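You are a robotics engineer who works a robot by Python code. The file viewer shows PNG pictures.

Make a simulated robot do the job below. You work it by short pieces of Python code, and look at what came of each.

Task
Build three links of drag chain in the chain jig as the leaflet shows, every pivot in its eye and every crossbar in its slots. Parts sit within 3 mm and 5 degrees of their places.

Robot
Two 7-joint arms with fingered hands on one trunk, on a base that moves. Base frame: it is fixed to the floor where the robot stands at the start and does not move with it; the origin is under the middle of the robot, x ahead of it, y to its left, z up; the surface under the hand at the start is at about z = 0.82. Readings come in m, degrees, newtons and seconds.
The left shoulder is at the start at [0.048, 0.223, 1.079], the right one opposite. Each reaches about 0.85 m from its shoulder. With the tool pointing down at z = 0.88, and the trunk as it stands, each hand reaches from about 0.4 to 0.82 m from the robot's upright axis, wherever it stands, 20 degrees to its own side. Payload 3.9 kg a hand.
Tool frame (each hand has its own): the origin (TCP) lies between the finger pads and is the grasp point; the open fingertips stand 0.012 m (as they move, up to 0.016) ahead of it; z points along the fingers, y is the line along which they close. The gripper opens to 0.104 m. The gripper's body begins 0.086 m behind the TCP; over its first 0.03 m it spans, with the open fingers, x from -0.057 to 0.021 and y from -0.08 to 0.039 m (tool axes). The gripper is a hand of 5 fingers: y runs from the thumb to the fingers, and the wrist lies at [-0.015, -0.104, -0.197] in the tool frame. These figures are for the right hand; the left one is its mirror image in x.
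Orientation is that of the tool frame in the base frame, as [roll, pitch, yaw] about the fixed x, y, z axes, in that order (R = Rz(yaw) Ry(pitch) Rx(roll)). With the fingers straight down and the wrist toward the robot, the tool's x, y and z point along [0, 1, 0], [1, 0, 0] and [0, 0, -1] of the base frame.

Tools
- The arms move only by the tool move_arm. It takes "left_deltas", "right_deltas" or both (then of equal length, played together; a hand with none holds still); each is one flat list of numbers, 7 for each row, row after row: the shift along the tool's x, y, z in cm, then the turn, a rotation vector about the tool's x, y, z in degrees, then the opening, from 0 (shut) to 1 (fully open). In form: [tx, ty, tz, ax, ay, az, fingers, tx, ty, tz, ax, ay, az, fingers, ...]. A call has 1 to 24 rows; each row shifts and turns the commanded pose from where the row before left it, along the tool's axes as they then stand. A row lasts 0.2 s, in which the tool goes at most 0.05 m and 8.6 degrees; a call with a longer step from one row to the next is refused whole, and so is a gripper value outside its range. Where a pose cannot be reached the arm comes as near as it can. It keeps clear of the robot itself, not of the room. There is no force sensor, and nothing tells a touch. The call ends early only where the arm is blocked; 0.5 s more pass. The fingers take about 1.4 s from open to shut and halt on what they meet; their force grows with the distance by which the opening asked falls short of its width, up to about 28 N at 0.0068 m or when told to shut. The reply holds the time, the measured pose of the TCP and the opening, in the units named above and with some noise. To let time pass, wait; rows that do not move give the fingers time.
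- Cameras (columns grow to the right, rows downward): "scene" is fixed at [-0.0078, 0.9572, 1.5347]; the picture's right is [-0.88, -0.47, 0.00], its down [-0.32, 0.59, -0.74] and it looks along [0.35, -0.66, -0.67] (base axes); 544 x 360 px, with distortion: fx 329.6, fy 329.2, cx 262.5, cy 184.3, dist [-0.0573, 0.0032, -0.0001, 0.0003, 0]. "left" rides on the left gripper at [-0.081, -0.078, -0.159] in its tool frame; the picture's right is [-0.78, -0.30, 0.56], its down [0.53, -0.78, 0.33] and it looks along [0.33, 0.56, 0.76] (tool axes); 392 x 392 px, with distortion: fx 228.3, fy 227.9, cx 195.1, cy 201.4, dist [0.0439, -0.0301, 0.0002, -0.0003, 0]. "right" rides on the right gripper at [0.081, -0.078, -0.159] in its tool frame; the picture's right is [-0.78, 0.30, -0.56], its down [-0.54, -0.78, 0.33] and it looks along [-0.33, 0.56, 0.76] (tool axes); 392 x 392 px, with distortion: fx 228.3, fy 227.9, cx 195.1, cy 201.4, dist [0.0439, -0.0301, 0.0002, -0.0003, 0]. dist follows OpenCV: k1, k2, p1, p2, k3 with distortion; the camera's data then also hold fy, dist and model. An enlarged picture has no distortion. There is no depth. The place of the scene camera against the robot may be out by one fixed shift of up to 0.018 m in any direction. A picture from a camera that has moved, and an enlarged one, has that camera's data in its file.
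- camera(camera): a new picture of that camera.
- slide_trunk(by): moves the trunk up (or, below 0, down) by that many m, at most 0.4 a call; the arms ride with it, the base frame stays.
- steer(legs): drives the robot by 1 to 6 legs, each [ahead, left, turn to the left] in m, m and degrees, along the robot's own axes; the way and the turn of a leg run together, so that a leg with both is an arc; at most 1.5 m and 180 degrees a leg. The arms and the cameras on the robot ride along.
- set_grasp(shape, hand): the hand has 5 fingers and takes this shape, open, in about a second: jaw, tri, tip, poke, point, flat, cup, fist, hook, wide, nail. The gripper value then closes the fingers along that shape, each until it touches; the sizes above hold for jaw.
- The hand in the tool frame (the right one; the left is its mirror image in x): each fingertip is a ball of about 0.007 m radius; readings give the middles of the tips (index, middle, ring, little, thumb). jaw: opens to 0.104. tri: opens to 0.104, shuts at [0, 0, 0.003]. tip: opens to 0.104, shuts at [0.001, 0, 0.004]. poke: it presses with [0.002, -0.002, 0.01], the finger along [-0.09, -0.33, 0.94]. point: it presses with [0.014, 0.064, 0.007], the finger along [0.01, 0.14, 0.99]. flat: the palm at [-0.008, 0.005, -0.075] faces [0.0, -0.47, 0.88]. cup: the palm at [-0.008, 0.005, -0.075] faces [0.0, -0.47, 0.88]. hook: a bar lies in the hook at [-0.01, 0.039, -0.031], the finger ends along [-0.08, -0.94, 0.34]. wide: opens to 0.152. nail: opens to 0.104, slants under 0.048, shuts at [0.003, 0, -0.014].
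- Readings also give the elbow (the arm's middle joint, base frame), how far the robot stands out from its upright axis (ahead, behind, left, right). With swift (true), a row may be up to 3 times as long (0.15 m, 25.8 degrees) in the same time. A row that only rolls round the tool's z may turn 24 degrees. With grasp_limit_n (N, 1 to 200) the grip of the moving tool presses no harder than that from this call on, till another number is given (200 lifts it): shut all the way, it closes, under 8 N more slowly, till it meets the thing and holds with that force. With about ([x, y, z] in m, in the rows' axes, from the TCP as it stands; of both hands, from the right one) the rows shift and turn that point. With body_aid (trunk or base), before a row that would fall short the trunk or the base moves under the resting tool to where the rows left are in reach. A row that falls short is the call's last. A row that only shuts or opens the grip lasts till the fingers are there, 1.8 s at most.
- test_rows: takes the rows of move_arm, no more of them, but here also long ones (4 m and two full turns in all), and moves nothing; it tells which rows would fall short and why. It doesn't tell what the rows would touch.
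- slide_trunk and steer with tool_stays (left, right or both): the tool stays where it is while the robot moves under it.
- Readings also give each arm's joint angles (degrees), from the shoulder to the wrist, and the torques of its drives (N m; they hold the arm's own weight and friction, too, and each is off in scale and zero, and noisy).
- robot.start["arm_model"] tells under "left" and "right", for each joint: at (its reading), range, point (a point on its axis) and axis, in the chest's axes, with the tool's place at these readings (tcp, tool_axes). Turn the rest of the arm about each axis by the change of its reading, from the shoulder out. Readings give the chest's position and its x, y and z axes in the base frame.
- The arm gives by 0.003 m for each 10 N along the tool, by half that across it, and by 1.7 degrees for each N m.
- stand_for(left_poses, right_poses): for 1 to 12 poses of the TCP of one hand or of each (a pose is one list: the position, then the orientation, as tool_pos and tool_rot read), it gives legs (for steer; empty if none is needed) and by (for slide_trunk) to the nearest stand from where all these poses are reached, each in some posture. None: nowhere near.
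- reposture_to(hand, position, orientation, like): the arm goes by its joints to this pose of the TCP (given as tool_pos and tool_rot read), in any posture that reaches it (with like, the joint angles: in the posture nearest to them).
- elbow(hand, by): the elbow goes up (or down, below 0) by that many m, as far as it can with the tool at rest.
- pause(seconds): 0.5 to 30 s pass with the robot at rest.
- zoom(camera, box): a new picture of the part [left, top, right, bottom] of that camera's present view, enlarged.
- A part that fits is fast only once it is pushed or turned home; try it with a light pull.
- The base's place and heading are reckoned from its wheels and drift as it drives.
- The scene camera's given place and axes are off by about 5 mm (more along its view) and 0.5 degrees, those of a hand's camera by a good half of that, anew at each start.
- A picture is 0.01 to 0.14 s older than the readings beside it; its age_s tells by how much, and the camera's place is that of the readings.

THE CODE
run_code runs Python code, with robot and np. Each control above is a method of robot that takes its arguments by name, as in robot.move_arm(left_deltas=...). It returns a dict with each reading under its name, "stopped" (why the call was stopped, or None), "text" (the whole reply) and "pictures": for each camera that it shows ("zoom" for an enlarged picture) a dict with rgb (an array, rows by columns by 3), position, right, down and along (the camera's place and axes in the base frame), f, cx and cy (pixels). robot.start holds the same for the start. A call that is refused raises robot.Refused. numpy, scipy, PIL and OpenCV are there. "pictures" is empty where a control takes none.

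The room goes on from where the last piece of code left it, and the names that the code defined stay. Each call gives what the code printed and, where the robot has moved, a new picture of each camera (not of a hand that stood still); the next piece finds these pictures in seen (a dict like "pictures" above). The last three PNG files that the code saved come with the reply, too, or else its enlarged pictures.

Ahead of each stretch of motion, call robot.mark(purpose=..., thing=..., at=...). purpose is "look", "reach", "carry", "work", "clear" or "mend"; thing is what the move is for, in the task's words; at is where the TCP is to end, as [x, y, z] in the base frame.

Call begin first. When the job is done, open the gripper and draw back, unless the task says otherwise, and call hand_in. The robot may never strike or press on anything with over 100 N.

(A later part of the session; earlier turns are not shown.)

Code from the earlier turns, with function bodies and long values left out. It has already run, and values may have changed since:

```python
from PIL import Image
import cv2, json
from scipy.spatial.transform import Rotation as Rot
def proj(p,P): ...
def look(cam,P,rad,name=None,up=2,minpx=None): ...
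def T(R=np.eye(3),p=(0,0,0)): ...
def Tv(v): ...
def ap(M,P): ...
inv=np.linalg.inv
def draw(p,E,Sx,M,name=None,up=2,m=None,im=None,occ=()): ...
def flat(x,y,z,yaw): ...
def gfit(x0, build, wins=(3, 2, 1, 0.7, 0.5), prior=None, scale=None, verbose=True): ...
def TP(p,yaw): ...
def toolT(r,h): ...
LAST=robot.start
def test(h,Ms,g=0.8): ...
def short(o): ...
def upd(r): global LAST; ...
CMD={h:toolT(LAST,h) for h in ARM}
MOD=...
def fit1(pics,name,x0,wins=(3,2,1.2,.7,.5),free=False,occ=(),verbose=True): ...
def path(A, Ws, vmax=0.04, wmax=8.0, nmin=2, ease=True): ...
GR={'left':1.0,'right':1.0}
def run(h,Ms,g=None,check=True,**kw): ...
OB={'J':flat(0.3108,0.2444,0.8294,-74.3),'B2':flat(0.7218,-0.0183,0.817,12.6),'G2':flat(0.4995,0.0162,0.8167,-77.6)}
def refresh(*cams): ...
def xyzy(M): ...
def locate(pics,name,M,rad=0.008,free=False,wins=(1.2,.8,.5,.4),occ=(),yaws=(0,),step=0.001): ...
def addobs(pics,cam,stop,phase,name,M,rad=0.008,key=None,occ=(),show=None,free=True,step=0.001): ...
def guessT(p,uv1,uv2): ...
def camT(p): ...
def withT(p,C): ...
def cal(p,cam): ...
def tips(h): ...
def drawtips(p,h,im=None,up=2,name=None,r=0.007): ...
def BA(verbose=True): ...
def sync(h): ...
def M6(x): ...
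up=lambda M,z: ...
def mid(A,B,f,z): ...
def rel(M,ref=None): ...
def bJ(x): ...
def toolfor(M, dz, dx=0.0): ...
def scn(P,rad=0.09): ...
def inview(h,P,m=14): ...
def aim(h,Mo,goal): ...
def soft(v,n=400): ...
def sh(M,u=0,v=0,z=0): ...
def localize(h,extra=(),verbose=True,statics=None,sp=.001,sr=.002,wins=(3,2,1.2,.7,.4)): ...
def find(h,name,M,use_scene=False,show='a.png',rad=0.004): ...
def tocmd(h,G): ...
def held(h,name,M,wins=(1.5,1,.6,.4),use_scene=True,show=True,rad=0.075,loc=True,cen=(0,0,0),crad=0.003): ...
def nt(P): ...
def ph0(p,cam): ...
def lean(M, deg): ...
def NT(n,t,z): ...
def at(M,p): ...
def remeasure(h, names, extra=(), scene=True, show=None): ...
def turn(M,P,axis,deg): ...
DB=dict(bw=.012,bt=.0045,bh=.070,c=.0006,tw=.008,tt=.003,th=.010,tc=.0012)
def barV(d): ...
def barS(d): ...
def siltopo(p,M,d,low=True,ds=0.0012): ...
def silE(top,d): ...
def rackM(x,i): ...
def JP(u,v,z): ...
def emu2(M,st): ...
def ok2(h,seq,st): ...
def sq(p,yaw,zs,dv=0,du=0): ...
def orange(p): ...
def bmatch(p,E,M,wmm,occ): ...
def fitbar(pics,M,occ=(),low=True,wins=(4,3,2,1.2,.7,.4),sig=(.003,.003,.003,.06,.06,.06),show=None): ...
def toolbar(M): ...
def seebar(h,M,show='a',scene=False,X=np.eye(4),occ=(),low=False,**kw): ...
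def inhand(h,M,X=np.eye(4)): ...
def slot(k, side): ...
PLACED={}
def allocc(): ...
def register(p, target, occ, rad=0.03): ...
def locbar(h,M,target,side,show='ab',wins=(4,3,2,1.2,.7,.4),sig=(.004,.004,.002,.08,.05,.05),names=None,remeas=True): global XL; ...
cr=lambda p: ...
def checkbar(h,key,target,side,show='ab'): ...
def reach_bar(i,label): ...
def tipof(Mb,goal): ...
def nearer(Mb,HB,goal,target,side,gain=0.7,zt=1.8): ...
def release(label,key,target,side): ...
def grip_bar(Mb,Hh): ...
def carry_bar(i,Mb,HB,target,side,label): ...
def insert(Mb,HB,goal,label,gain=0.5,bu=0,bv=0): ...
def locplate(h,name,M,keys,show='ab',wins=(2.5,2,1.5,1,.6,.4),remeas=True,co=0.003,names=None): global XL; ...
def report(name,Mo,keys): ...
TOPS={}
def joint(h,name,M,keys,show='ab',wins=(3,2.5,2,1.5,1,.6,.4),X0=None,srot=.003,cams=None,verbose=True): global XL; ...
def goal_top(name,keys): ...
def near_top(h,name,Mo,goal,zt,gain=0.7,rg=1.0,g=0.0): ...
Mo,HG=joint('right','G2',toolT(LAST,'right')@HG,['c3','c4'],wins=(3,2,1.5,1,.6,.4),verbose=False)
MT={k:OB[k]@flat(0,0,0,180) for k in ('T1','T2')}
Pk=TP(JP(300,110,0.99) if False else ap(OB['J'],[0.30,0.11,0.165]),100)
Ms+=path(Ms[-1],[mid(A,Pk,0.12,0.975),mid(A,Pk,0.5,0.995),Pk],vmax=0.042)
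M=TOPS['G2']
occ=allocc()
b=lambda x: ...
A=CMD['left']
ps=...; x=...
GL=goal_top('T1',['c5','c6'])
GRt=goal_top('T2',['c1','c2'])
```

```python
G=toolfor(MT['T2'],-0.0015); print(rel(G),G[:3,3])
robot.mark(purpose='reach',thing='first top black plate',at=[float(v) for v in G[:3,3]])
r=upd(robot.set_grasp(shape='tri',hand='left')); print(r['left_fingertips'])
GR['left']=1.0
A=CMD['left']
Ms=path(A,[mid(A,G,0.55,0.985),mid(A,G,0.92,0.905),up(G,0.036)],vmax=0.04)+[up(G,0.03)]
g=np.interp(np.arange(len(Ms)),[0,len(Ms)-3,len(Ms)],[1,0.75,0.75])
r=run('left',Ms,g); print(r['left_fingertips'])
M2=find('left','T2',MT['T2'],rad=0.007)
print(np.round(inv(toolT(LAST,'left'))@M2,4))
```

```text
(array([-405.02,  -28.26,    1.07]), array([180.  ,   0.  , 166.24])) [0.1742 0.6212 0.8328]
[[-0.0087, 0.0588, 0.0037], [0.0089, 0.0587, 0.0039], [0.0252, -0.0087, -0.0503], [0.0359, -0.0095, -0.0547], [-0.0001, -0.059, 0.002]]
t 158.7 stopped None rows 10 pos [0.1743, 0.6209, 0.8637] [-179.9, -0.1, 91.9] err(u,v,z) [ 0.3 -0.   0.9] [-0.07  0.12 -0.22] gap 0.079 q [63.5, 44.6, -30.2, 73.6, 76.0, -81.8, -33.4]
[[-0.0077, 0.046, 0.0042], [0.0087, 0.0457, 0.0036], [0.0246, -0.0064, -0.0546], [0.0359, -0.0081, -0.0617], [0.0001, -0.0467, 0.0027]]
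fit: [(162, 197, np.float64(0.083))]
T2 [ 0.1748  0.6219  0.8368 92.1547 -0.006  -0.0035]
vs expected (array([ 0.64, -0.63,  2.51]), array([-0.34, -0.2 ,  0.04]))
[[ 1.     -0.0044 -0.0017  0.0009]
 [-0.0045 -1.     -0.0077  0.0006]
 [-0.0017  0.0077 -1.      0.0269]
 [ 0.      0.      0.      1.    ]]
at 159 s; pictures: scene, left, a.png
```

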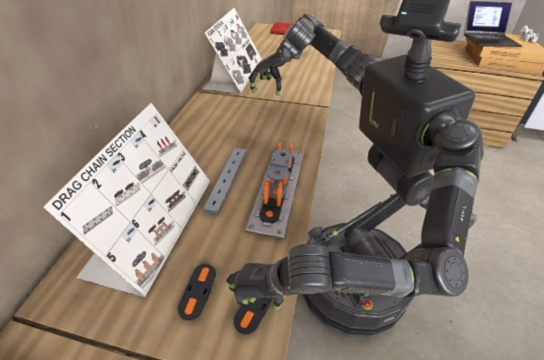

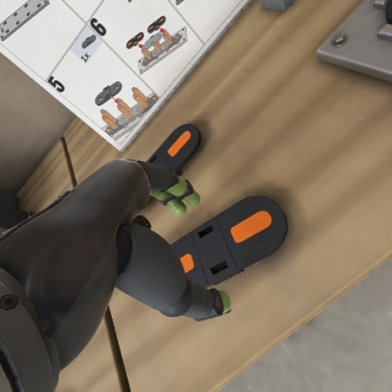

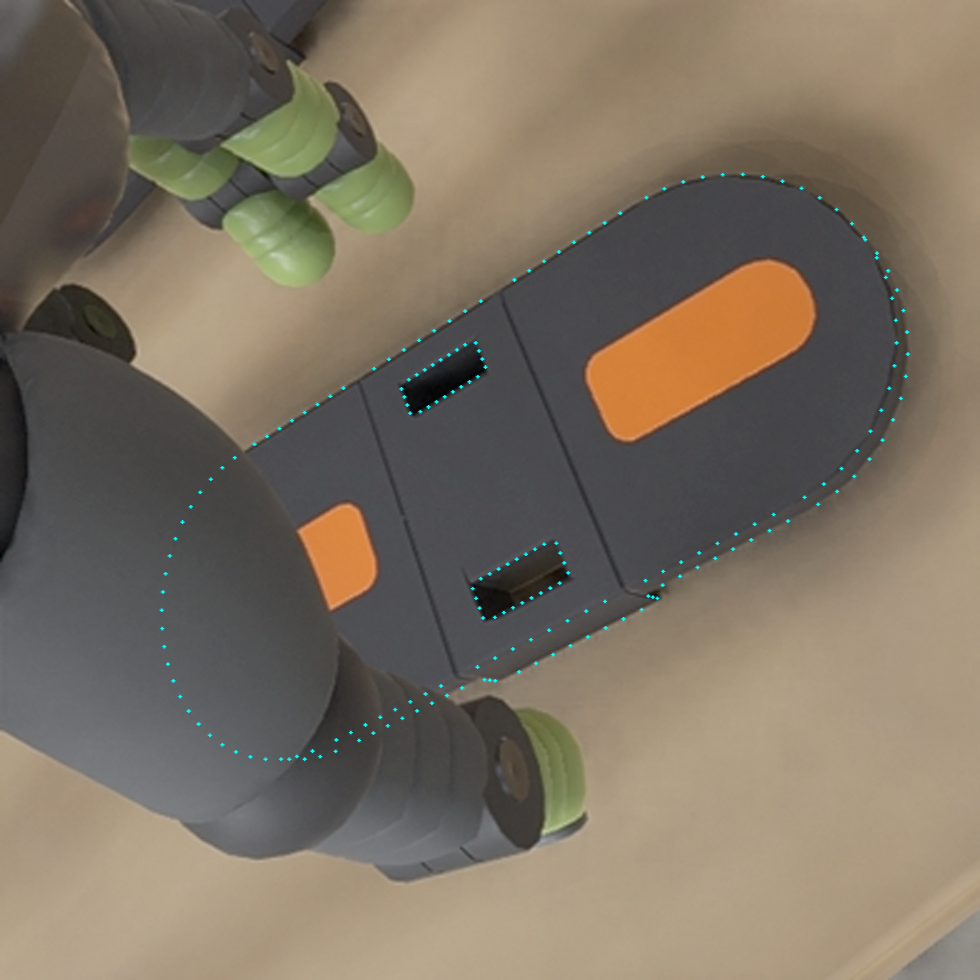

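```python
def tipsdraw(p,h,name,up=3,X=np.eye(4)):
    Tt=X@toolT(LAST,h); im=cv2.resize((255*(p['rgb']/255.)**0.8).astype(np.uint8),None,fx=up,fy=up,interpolation=cv2.INTER_CUBIC)
    for t in LAST[h+'_fingertips']:
        P=ap(Tt,t); d=P-p['position']; d/=np.linalg.norm(d); a=np.cross(d,[0,0,1]); a/=np.linalg.norm(a); b=np.cross(d,a)
        for th in np.linspace(0,2*np.pi,28,endpoint=False):
            u=proj(p,P+0.007*(a*np.cos(th)+b*np.sin(th))); cv2.circle(im,(int(((u[0]+.5)*up-.5)*16),int(((u[1]+.5)*up-.5)*16)),18,(255,0,0),-1,cv2.LINE_AA,4)
    Image.fromarray(im).save(name)
Tt=toolT(LAST,'left')
tipsdraw(cal(look('left',Tt[:3,3],0.06),'left'),'left','a.png',2.5)
refresh('right'); Tt=toolT(LAST,'right'); tipsdraw(cal(look('right',Tt[:3,3],0.06),'right'),'right','b.png',2.5)
tipsdraw(scn(toolT(LAST,'left')[:3,3],0.07),'left','c.png',2)
# stripe outline
p=cal(look('left',M2[:3,3],0.08),'left'); O=orange(p); thr=0.5*(np.percentile(O,99)+np.median(O[O<10]))
cs,_=cv2.findContours((cv2.resize(O,None,fx=4,fy=4,interpolation=cv2.INTER_CUBIC)>thr).astype(np.uint8),cv2.RETR_EXTERNAL,cv2.CHAIN_APPROX_NONE)
c=max(cs,key=len)[:,0]; uv=(c+.5)/4-.5
d=p['right']*((uv[:,0:1]-p['cx'])/p['f'])+p['down']*((uv[:,1:2]-p['cy'])/p['f'])+p['along']
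Mi=inv(M2); o=ap(Mi,p['position']); d=d@Mi[:3,:3].T; Q=(o+d*((0.0001-o[2])/d[:,2:3]))*1000
print(Q[:,0].min(),Q[:,0].max(),Q[:,1].min(),Q[:,1].max()); print(np.round(Q[::len(Q)//50,:2],1).tolist())
```

```text
-62.07551322675411 -23.744938453577475 -8.240700241772231 8.200132156468449
[[-58.5, -7.1], [-56.9, -7.7], [-55.2, -8.1], [-53.2, -8.1], [-51.3, -8.1], [-49.3, -8.1], [-47.3, -8.1], [-45.3, -8.2], [-43.3, -8.2], [-41.3, -8.2], [-39.3, -8.2], [-37.2, -8.1], [-35.2, -8.2], [-33.1, -8.2], [-31.0, -8.2], [-28.9, -8.1], [-26.6, -7.8], [-25.0, -6.7], [-24.1, -5.1], [-23.8, -3.3], [-23.8, -1.2], [-23.8, 0.8], [-23.9, 2.8], [-24.0, 4.8], [-25.0, 6.8], [-26.6, 7.7], [-28.4, 8.0], [-30.4, 8.1], [-32.4, 8.0], [-34.3, 8.1], [-36.3, 8.1], [-38.2, 8.1], [-40.2, 8.1], [-42.1, 8.1], [-44.0, 8.1], [-45.9, 8.1], [-47.8, 8.1], [-49.6, 8.1], [-51.5, 8.2], [-53.3, 8.1], [-55.2, 8.1], [-57.1, 7.7], [-58.9, 6.8], [-60.1, 5.7], [-61.2, 4.3], [-61.7, 2.7], [-62.0, 0.9], [-62.0, -1.1], [-61.6, -3.4], [-60.7, -5.1], [-59.4, -6.3]]
at 159 s; pictures: a.png, b.png, c.png
```

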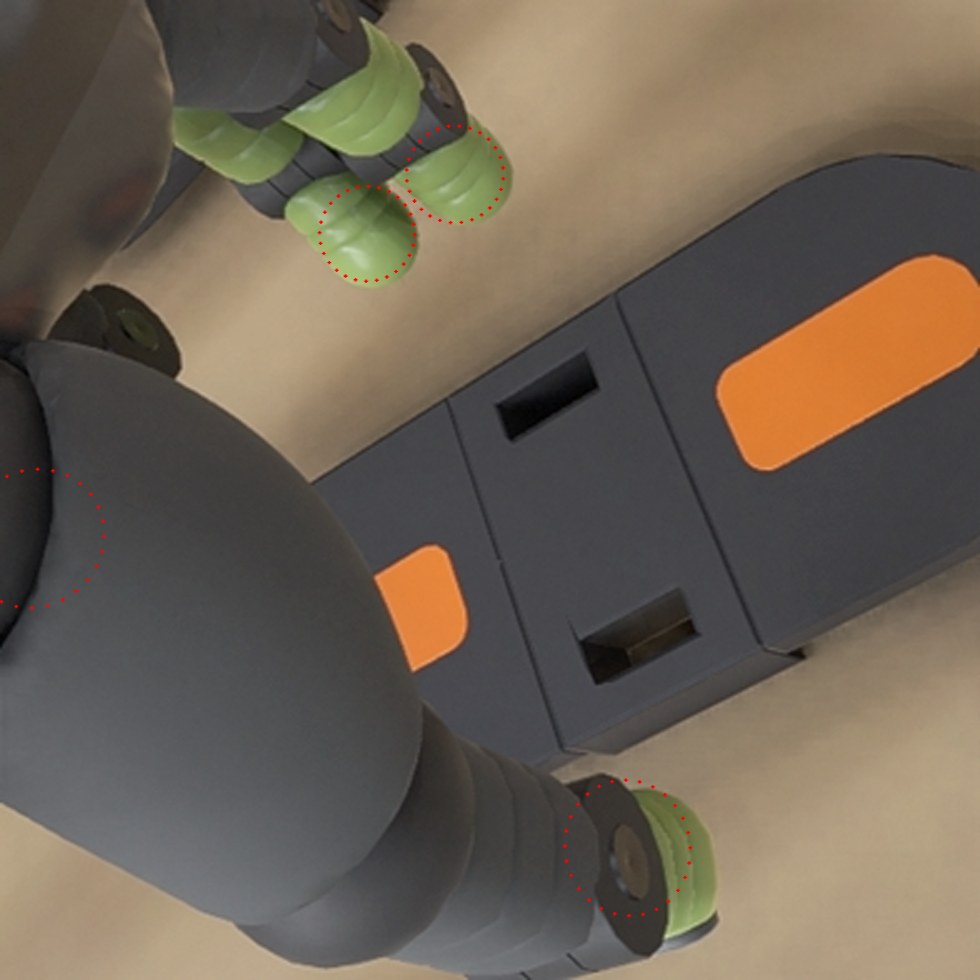

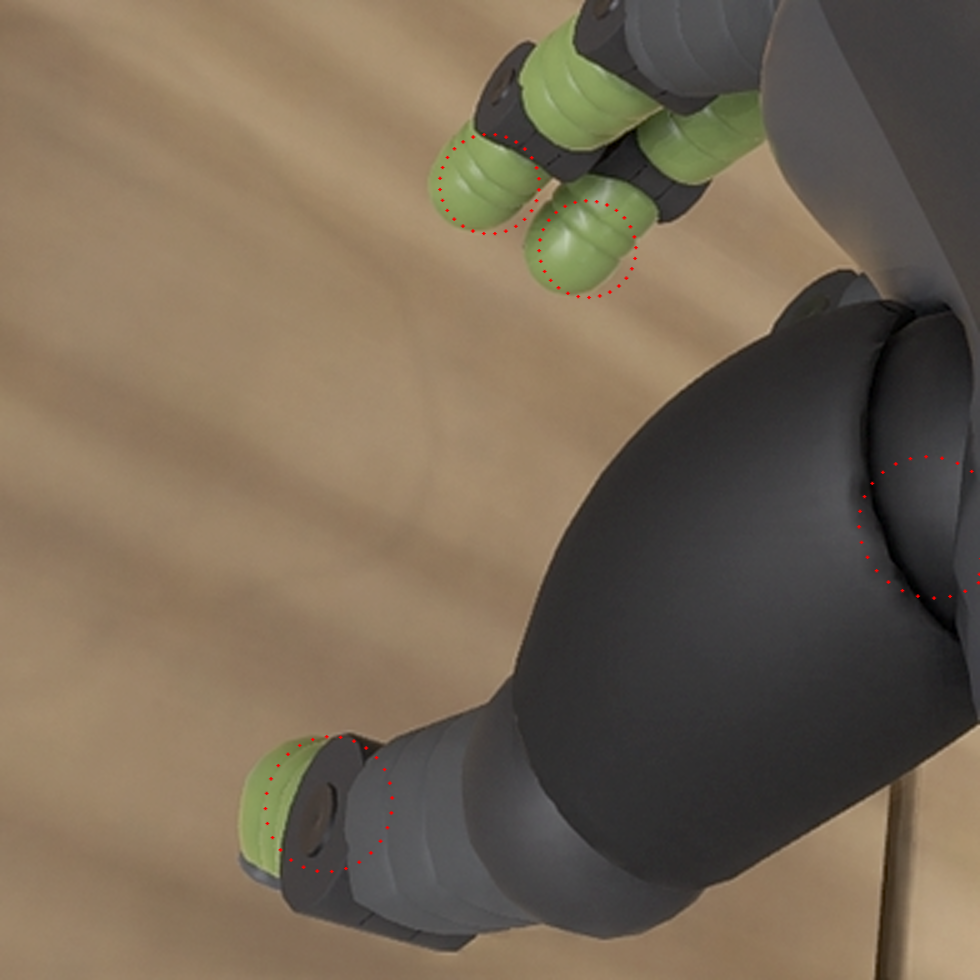

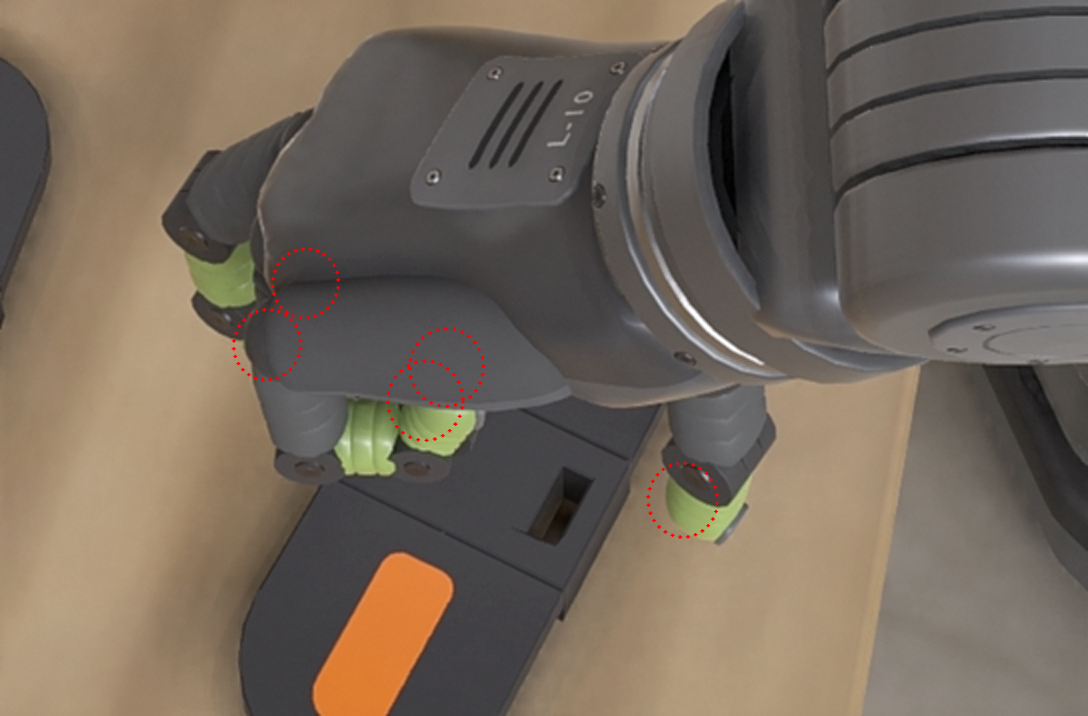

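```python
pts=[]
for s in (-1,1):
    for x in np.arange(29,54.1,2.0):
        for y in (-8.1,8.1): pts.append([s*x,y,0.15,1,0,0])
    for th in np.radians(np.arange(-80,81,16)): pts.append([s*(54+8.05*np.cos(th)),8.05*np.sin(th),0.15,-s*np.sin(th),np.cos(th),0])
    for y in (-3.5,-1.75,0,1.75,3.5): pts.append([s*23.9,y,0.15,0,1,0])
pts=np.array(pts,float); pts[:,:3]/=1000
for k in ('T1','T2'):
    if len(MOD[k][0])<len(MOD['T1'][0])+1 and 'T0' not in MOD: MOD['T0']=MOD[k]
    MOD[k]=(np.r_[MOD['T0'][0],pts],MOD['T0'][1])
A=CMD['left']; Hh=inv(toolT(LAST,'left'))@M2; d=A[:3,:3]@np.array([Hh[0,3]*0.5,Hh[1,3]*0.5,0])
Ms=[T(p=d*k)@up(A,z/1000) for k,z in ((0.5,-9),(1,-19),(1,-26),(1,-29.3))]
r=run('left',Ms,[0.74,0.73,0.71,0.69]); print(r['left_fingertips'],r['left_joint torques'])
M2=find('left','T2',M2,rad=0.004)
print(np.round(inv(toolT(LAST,'left'))@M2,4))
tipsdraw(scn(toolT(LAST,'left')[:3,3],0.05),'left','c.png',2)
```

```text
t 160.0 stopped None rows 4 pos [0.1738, 0.6219, 0.8344] [-179.9, 0.0, 91.9] err(u,v,z) [-0.4 -0.6  0.9] [-0.1   0.02 -0.22] gap 0.0734 q [60.6, 44.1, -30.2, 72.5, 75.5, -78.9, -35.4]
[[-0.0079, 0.0426, 0.0032], [0.0082, 0.0434, 0.0039], [0.0246, -0.0064, -0.0546], [0.0371, -0.0083, -0.0622], [-0.0001, -0.0443, 0.0033]] [14.5, 4.88, 5.59, 3.29, 0.45, 0.64, -0.05]
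fit: [(195, 281, np.float64(0.105))]
T2 [ 0.1742  0.6218  0.836  92.2338 -0.0046 -0.0062]
vs expected (array([-0.01,  0.64, -0.81]), array([ 0.08, -0.16,  0.08]))
[[ 1.     -0.0058 -0.0062 -0.0001]
 [-0.0059 -1.     -0.0063  0.0004]
 [-0.0062  0.0063 -1.     -0.0016]
 [ 0.      0.      0.      1.    ]]
at 160 s; pictures: scene, left, a.png, c.png
```

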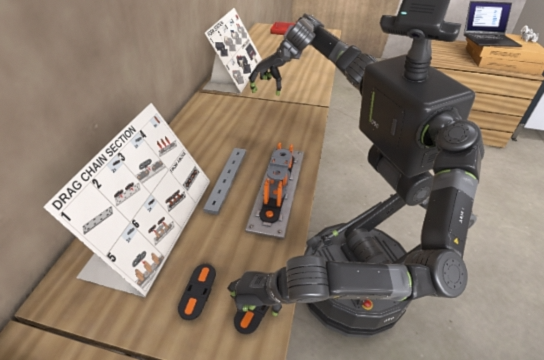

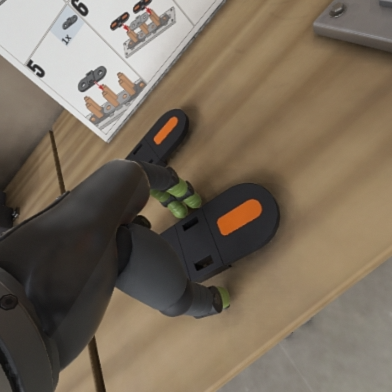

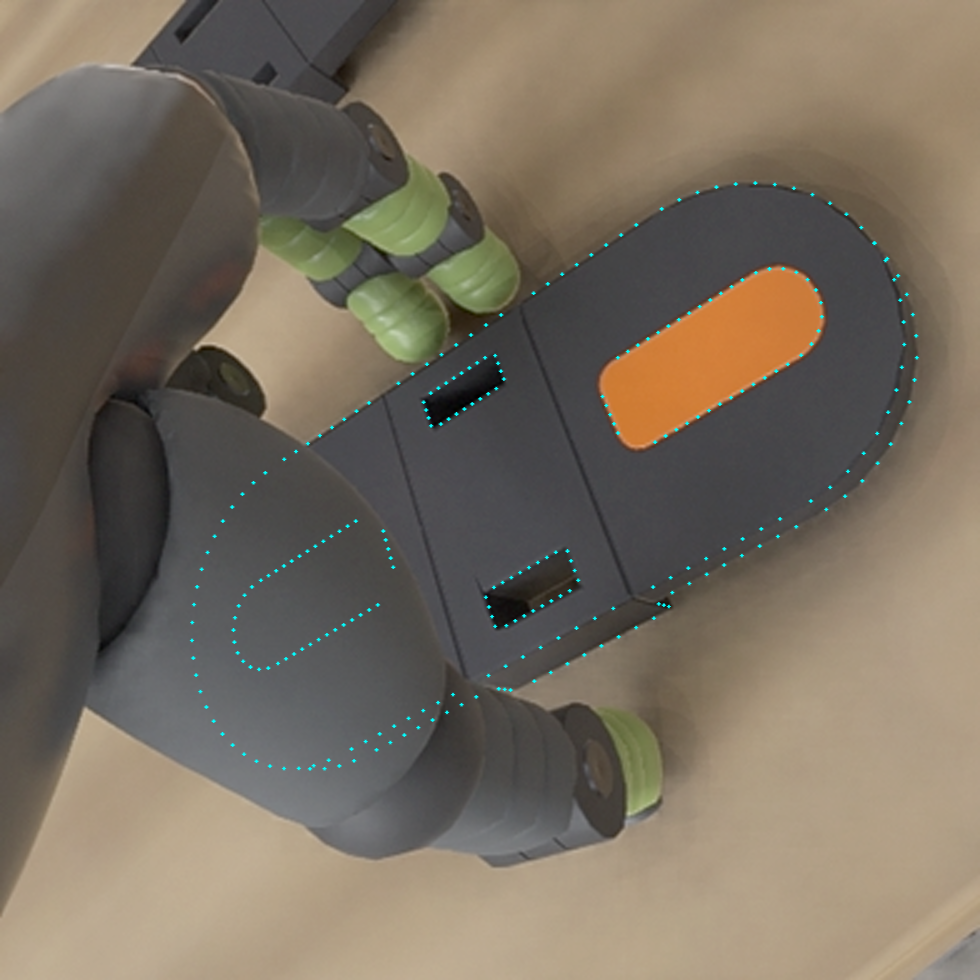

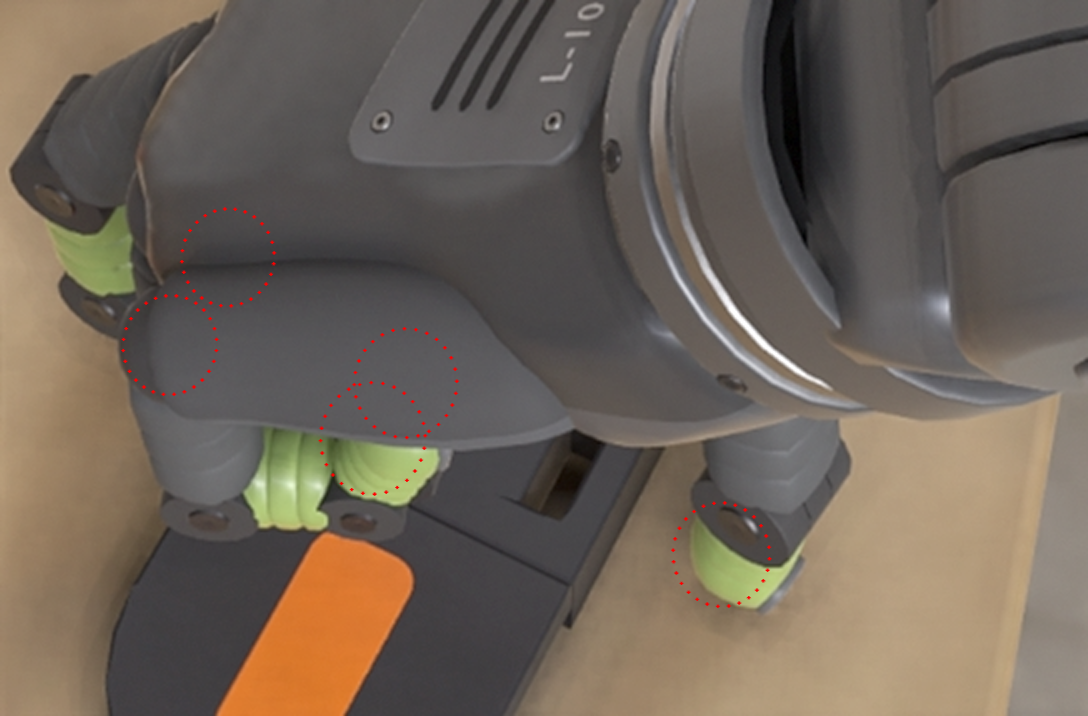

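```python
A=up(CMD['left'],-0.0011)
r=run('left',[A,A],[0.62,0.0],grasp_limit_n=10); print(r['left_fingertips'],r['left_joint torques'])
M2=find('left','T2',M2,rad=0.003)
HT=inv(toolT(LAST,'left'))@M2; print(np.round(HT,4))
```

```text
t 161.5 stopped None rows 2 pos [0.1731, 0.6216, 0.8325] [-179.8, 0.0, 91.9] err(u,v,z) [-0.3 -1.4  0.1] [-0.19  0.05 -0.22] gap 0.0508 q [60.5, 44.1, -30.2, 72.5, 75.5, -78.8, -35.5]
[[-0.0092, 0.0315, 0.0037], [0.0085, 0.0316, 0.0044], [0.0249, -0.0066, -0.0588], [0.0359, -0.008, -0.0641], [0.0001, -0.0356, 0.0025]] [15.02, 4.98, 5.62, 3.67, 0.48, 0.68, -0.01]
fit: [(163, 280, np.float64(0.201))]
T2 [ 0.1706  0.6217  0.8354 91.4042 -0.04   -0.0256]
vs expected (array([ 0.04,  3.65, -0.51]), array([-2.04, -1.11, -0.81]))
[[ 0.9996  0.0092 -0.0253  0.0002]
 [ 0.008  -0.999  -0.0437 -0.0025]
 [-0.0256  0.0435 -0.9987 -0.0029]
 [ 0.      0.      0.      1.    ]]
at 162 s; pictures: scene, left, a.png
```

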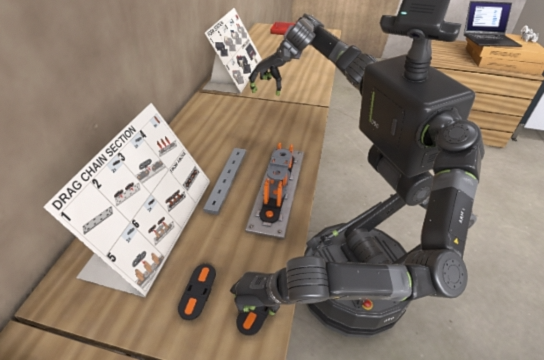

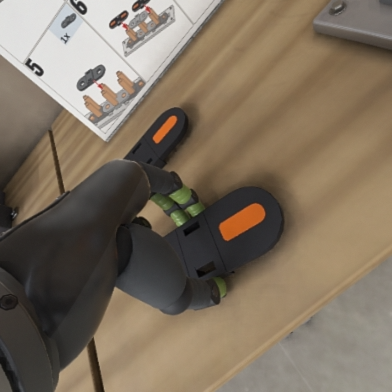

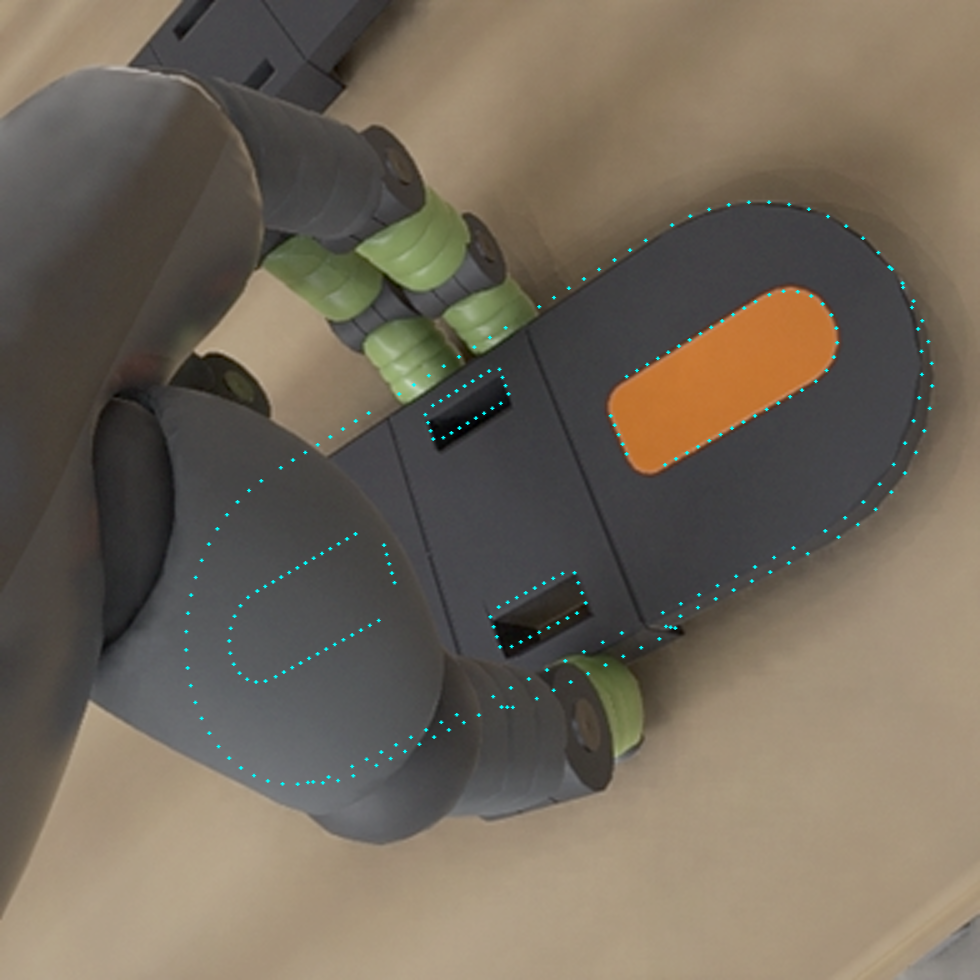

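```python
M0=flat(M2[0,3],M2[1,3],0.836,92.2)
M2=find('left','T2',M0,rad=0.004)
HT=inv(toolT(LAST,'left'))@M2; print(np.round(HT,4))
```

```text
fit: [(194, 281, np.float64(0.118))]
T2 [ 0.1688  0.6215  0.8357 93.1017 -0.0047 -0.0092]
vs expected (array([-0.17,  1.72, -0.25]), array([-0.27, -0.53,  0.9 ]))
[[ 0.9997 -0.0209 -0.0093  0.    ]
 [-0.021  -0.9997 -0.008  -0.0043]
 [-0.0092  0.0082 -0.9999 -0.0032]
 [ 0.      0.      0.      1.    ]]
at 162 s; pictures: a.png
```

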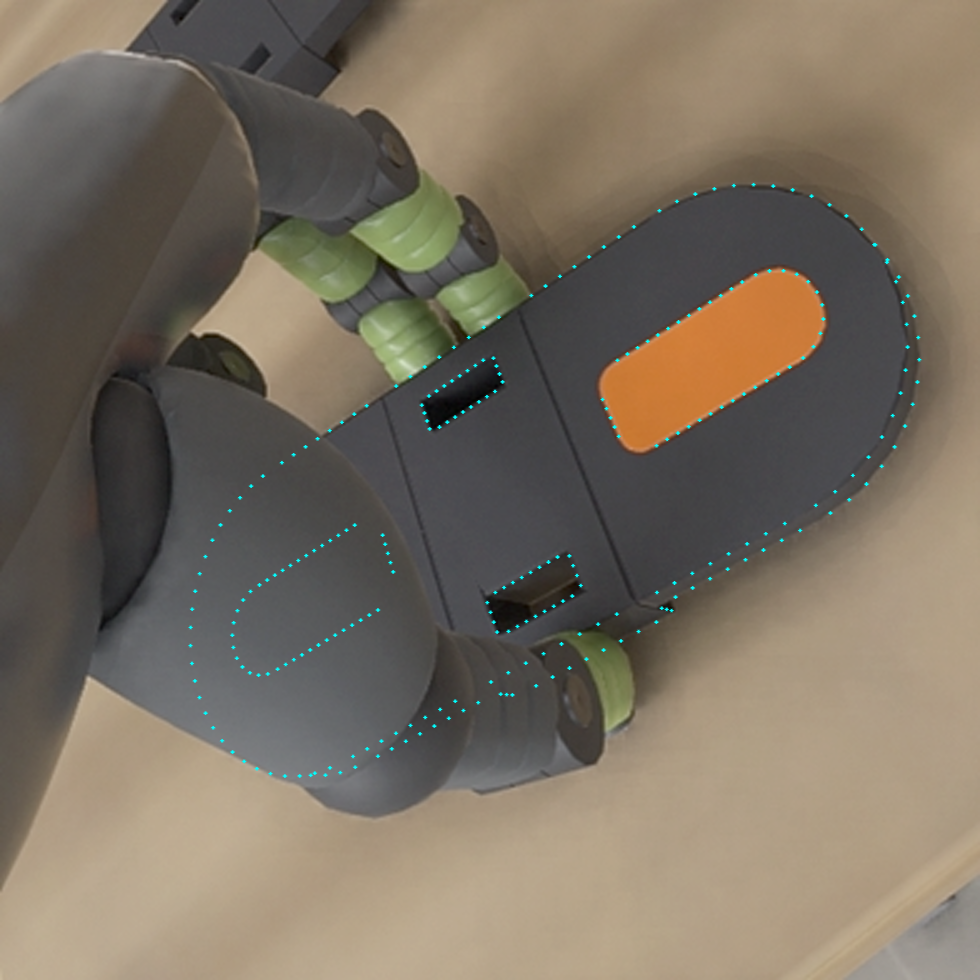

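```python
GRt=goal_top('T2',['c1','c2'])
yw=Rot.from_matrix(HT[:3,:3]@np.diag([1,-1,-1])).as_rotvec()[2]
Hn=T(Rot.from_rotvec([0,0,yw]).as_matrix()@np.diag([1.,-1,-1]),HT[:3,3])
Tg=GRt@inv(Hn); A=CMD['left']
Ms=[up(A,0.004),up(A,0.012)]
Ms+=path(Ms[-1],[mid(A,Tg,0.04,0.885),mid(A,Tg,0.18,0.945),mid(A,Tg,0.4,0.975),mid(A,Tg,0.93,0.972),up(Tg,0.028)],vmax=0.036)+[up(Tg,0.0245),up(Tg,0.023)]
for M in Ms: print(rel(M@HT)[0])
print(len(Ms),short(test('left',Ms,0.0)))
```

```text
[-406.43  -31.99    7.9 ]
[-406.43  -31.99   15.9 ]
[-400.55  -31.61   31.11]
[-384.51  -30.59   59.43]
[-360.67  -29.08   86.18]
[-332.45  -27.28  108.24]
[-300.23  -25.23  123.92]
[-266.58  -23.08  136.32]
[-231.71  -20.86  144.62]
[-195.93  -18.58  146.52]
[-160.05  -16.29  146.47]
[-124.18  -14.    146.33]
[-88.3  -11.7  146.09]
[-52.42  -9.41 145.73]
[-16.55  -7.12 145.2 ]
[ 19.32  -4.82 144.48]
[ 55.18  -2.53 143.49]
[ 78.42  -1.04 133.38]
[ 89.29  -0.34 126.6 ]
[ 89.29  -0.34 123.1 ]
[ 89.29  -0.34 121.6 ]
21 every row is in reach
at 162 s; pictures: scene
```

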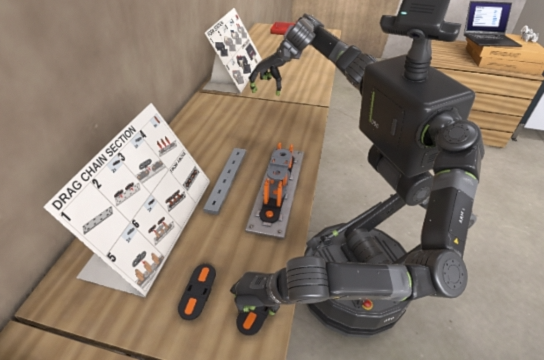

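```python
robot.mark(purpose='carry',thing='first top black plate',at=[float(v) for v in Tg[:3,3]])
r=run('left',Ms,0.0); print(r['left_fingertips'],r['left_elbow'])
refresh('left','scene')
M=toolT(LAST,'left')@HT; print(rel(M))
p=cal(look('left',M[:3,3],0.08),'left'); im=draw(p,*MOD['T2'],M,up=2.5)
oc=[(M,MOD['T2'][1]),(TOPS['G2'],MOD['G2'][1])]
for k,m in PLACED.items(): im=draw(p,silE(siltopo(p,m,DB,False,0.002),DB),[],m,up=2.5,im=im,occ=oc)
Image.fromarray(im).save('a.png')
ps=scn(M[:3,3],0.07); draw(ps,*MOD['T2'],M,'b.png',2)
```

```text
t 166.7 stopped None rows 21 pos [0.3429, 0.1539, 0.9485] [179.8, 0.0, 105.1] err(u,v,z) [ 1.2  2.2 -1.6] [ 0.2  -0.   -0.11] gap 0.0492 q [94.8, 7.1, -74.6, 116.9, 58.0, -94.4, 71.7]
[[-0.0089, 0.03, 0.0046], [0.0088, 0.0297, 0.0042], [0.0247, -0.0042, -0.0663], [0.0368, -0.006, -0.0705], [-0.0004, -0.0365, 0.0034]] [0.081, 0.3892, 1.0687]
(array([ 90.5 ,   1.88, 120.01]), array([  -0.67,   -0.52, -179.57]))
at 167 s; pictures: scene, left, a.png, b.png
```

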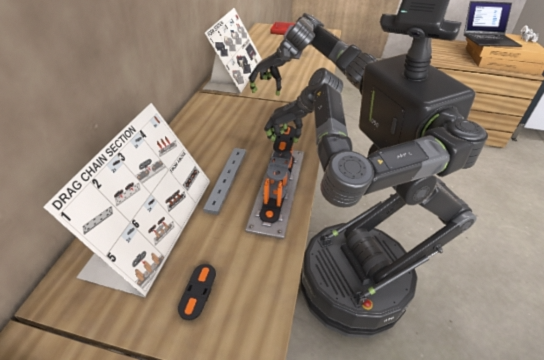

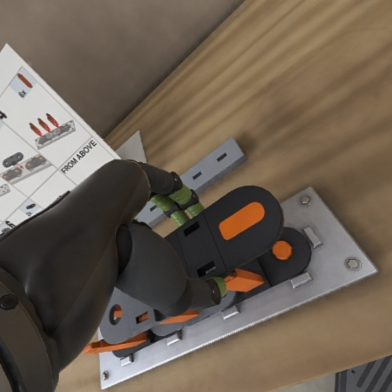

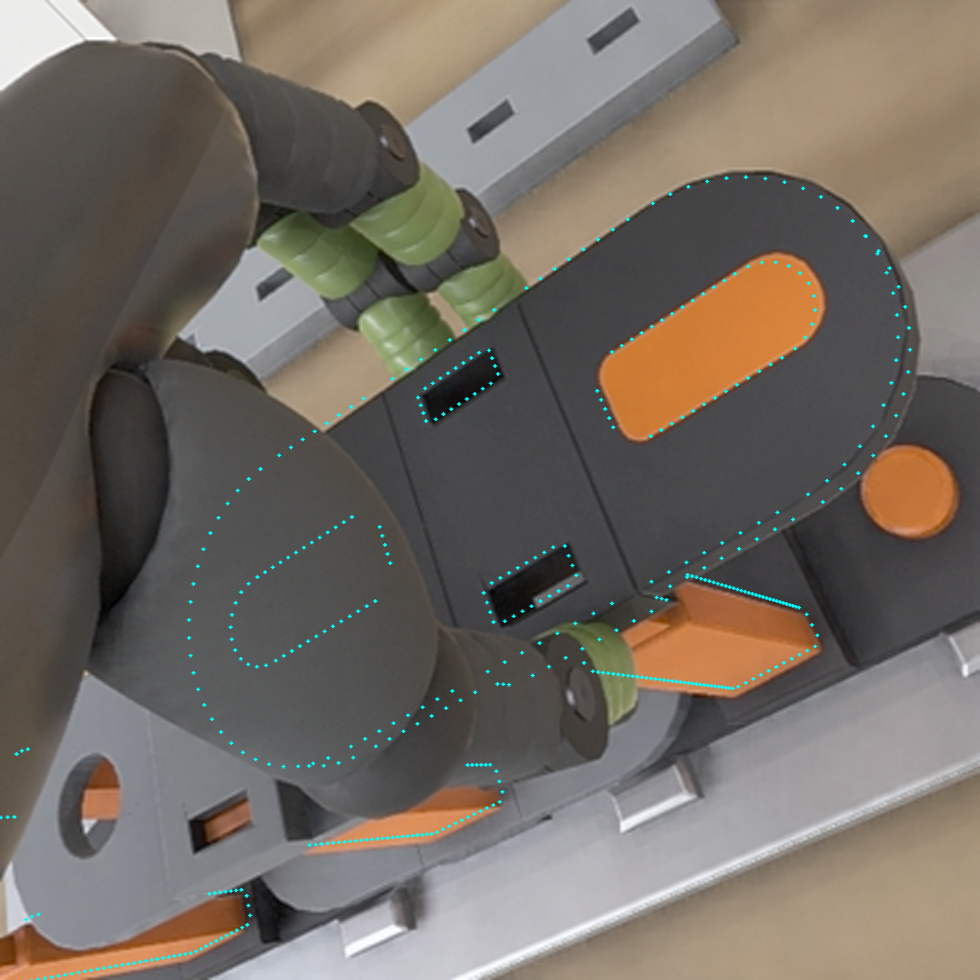

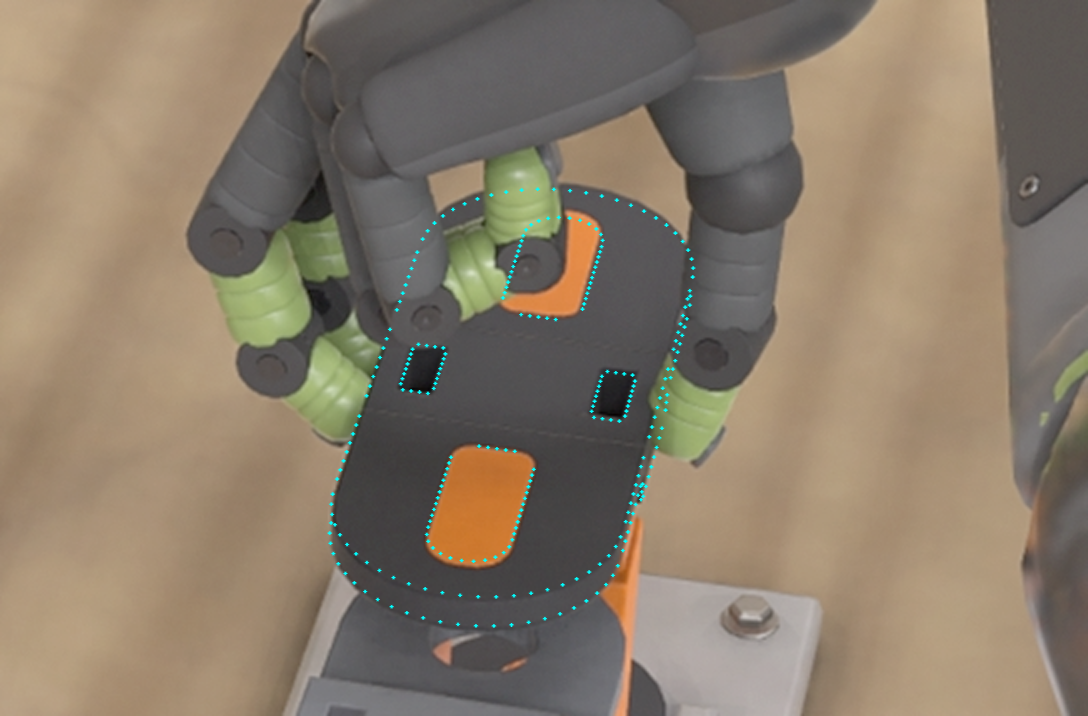

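```python
def pivrep(Mo,s):
    J=inv(OB['J']); eye=[ap(J,ap(TOPS['G2'],[d*.045,0,0.0067])) for d in (-1,1)]; pv=[ap(J,ap(Mo,[d*.045,0,-0.014])) for d in (-1,1)]
    e,p_=min(((a,b) for a in eye for b in pv),key=lambda q:np.linalg.norm(q[0]-q[1]))
    print('pivot end minus eye mouth (u,v,z)',np.round((p_-e)*1000,2),'G2',*rel(TOPS['G2']))
Mo,HT=joint('left','T2',toolT(LAST,'left')@HT,['c1','c2'],srot=.006); pivrep(Mo,1)
```

```text
[('fH', 33, np.float64(0.14)), ('fH', 32, np.float64(0.16)), ('fH', 32, np.float64(0.14)), ('fH', 31, np.float64(0.15)), ('fH', 38, np.float64(0.15)), ('fH', 146, np.float64(0.13)), ('fS', 66, np.float64(0.24)), ('fH', 67, np.float64(0.09)), ('fS', 182, np.float64(0.19)), ('fH', 88, np.float64(0.18)), ('fS', 106, np.float64(0.25)), ('fH', 134, np.float64(0.14)), ('fS', 266, np.float64(0.16)), ('bHc1', 69, np.float64(0.06)), ('bSc1', 47, np.float64(0.04)), ('bHc3', 35, np.float64(0.01)), ('bSc3', 42, np.float64(0.03)), ('bSc4', 18, np.float64(0.05)), ('bHc5', 69, np.float64(0.06)), ('bSc5', 85, np.float64(0.05)), ('bSc6', 98, np.float64(0.03)), ('pH', 179, np.float64(0.12)), ('pS', 270, np.float64(0.15))]
hand off [-0.31  1.92 -2.7 ] [ 0.01 -0.08  0.11] scene off [ 0.03 -0.09  0.12]
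in jig [ 91.96   2.38 118.99] [   0.2     0.71 -179.23]  in hand [-1.74 -5.65 -4.94] [ 0.48 -0.69 -1.43]
c1 tip [ 89.35 -19.62  95.6 ] slot mouth minus tip (u,v,z) [3.04 2.95 9.46]
c2 tip [89.21 18.4  95.6 ] slot mouth minus tip (u,v,z) [2.67 2.93 9.33]
plate tilt about (u,v,z) [-0.2  -0.71  0.77]
pivot end minus eye mouth (u,v,z) [ 2.98  2.95 13.32] G2 [-0.84 -0.81 84.44] [ -0.07  -0.02 179.49]
at 167 s; pictures: a.png, b.png
```

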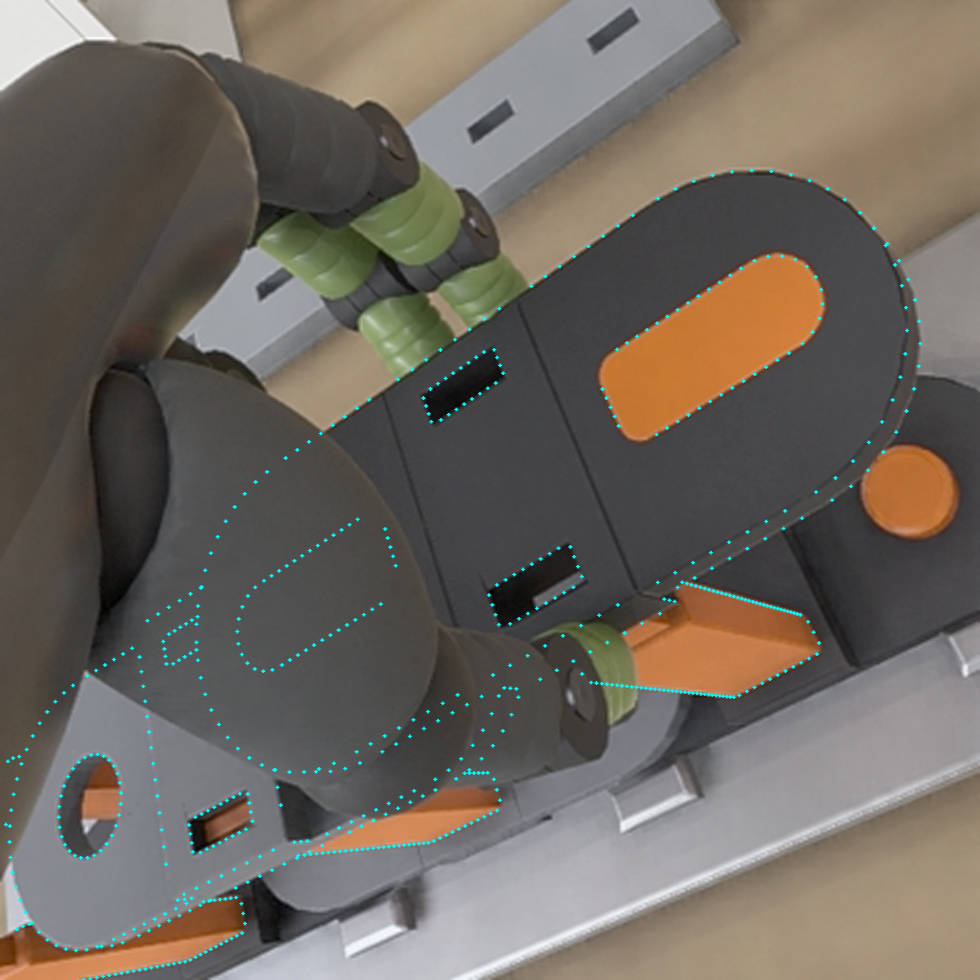

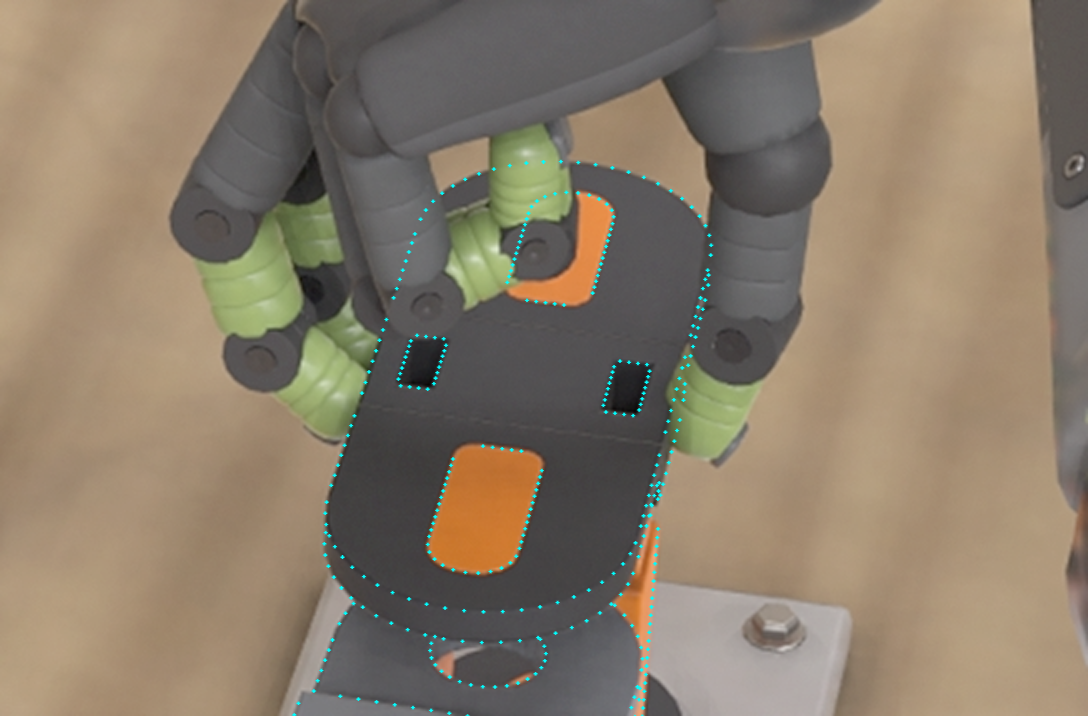

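```python
GRt=goal_top('T2',['c1','c2']); print(rel(GRt))
r=near_top('left','T2',Mo,GRt,3.0,gain=0.6)
Mo,HT=joint('left','T2',toolT(LAST,'left')@HT,['c1','c2'],srot=.004,verbose=False); pivrep(Mo,1)
```

```text
(array([89.28, -0.61, 98.6 ]), array([   0.  ,    0.  , -179.56]))
shift [-2.85 -2.94 -6.4 ] turn [ 0.2   0.71 -0.33]
t 167.6 stopped None rows 3 pos [0.338, 0.1536, 0.9438] [179.9, -0.5, 105.1] err(u,v,z) [ 1.7 -0.8  0.1] [-0.09 -0.21  0.22] gap 0.0489 q [94.5, 7.3, -75.2, 117.9, 57.6, -94.8, 72.2]
hand off [-1.    1.45 -1.57] [ 0.06 -0.05  0.09] scene off [ 0.06 -0.09  0.08]
in jig [ 90.52  -2.27 113.92] [   0.4     0.12 -179.47]  in hand [-2.   -5.04 -3.44] [ 0.57 -0.67 -1.21]
c1 tip [ 89.48 -19.73  95.6 ] slot mouth minus tip (u,v,z) [ 1.24 -1.63  4.46]
c2 tip [89.21 18.4  95.6 ] slot mouth minus tip (u,v,z) [ 1.16 -1.76  4.19]
plate tilt about (u,v,z) [-0.4  -0.13  0.53]
pivot end minus eye mouth (u,v,z) [ 1.39 -1.56  8.7 ] G2 [-0.84 -0.81 84.44] [ -0.07  -0.02 179.49]
at 168 s; pictures: scene, left, a.png, b.png
```

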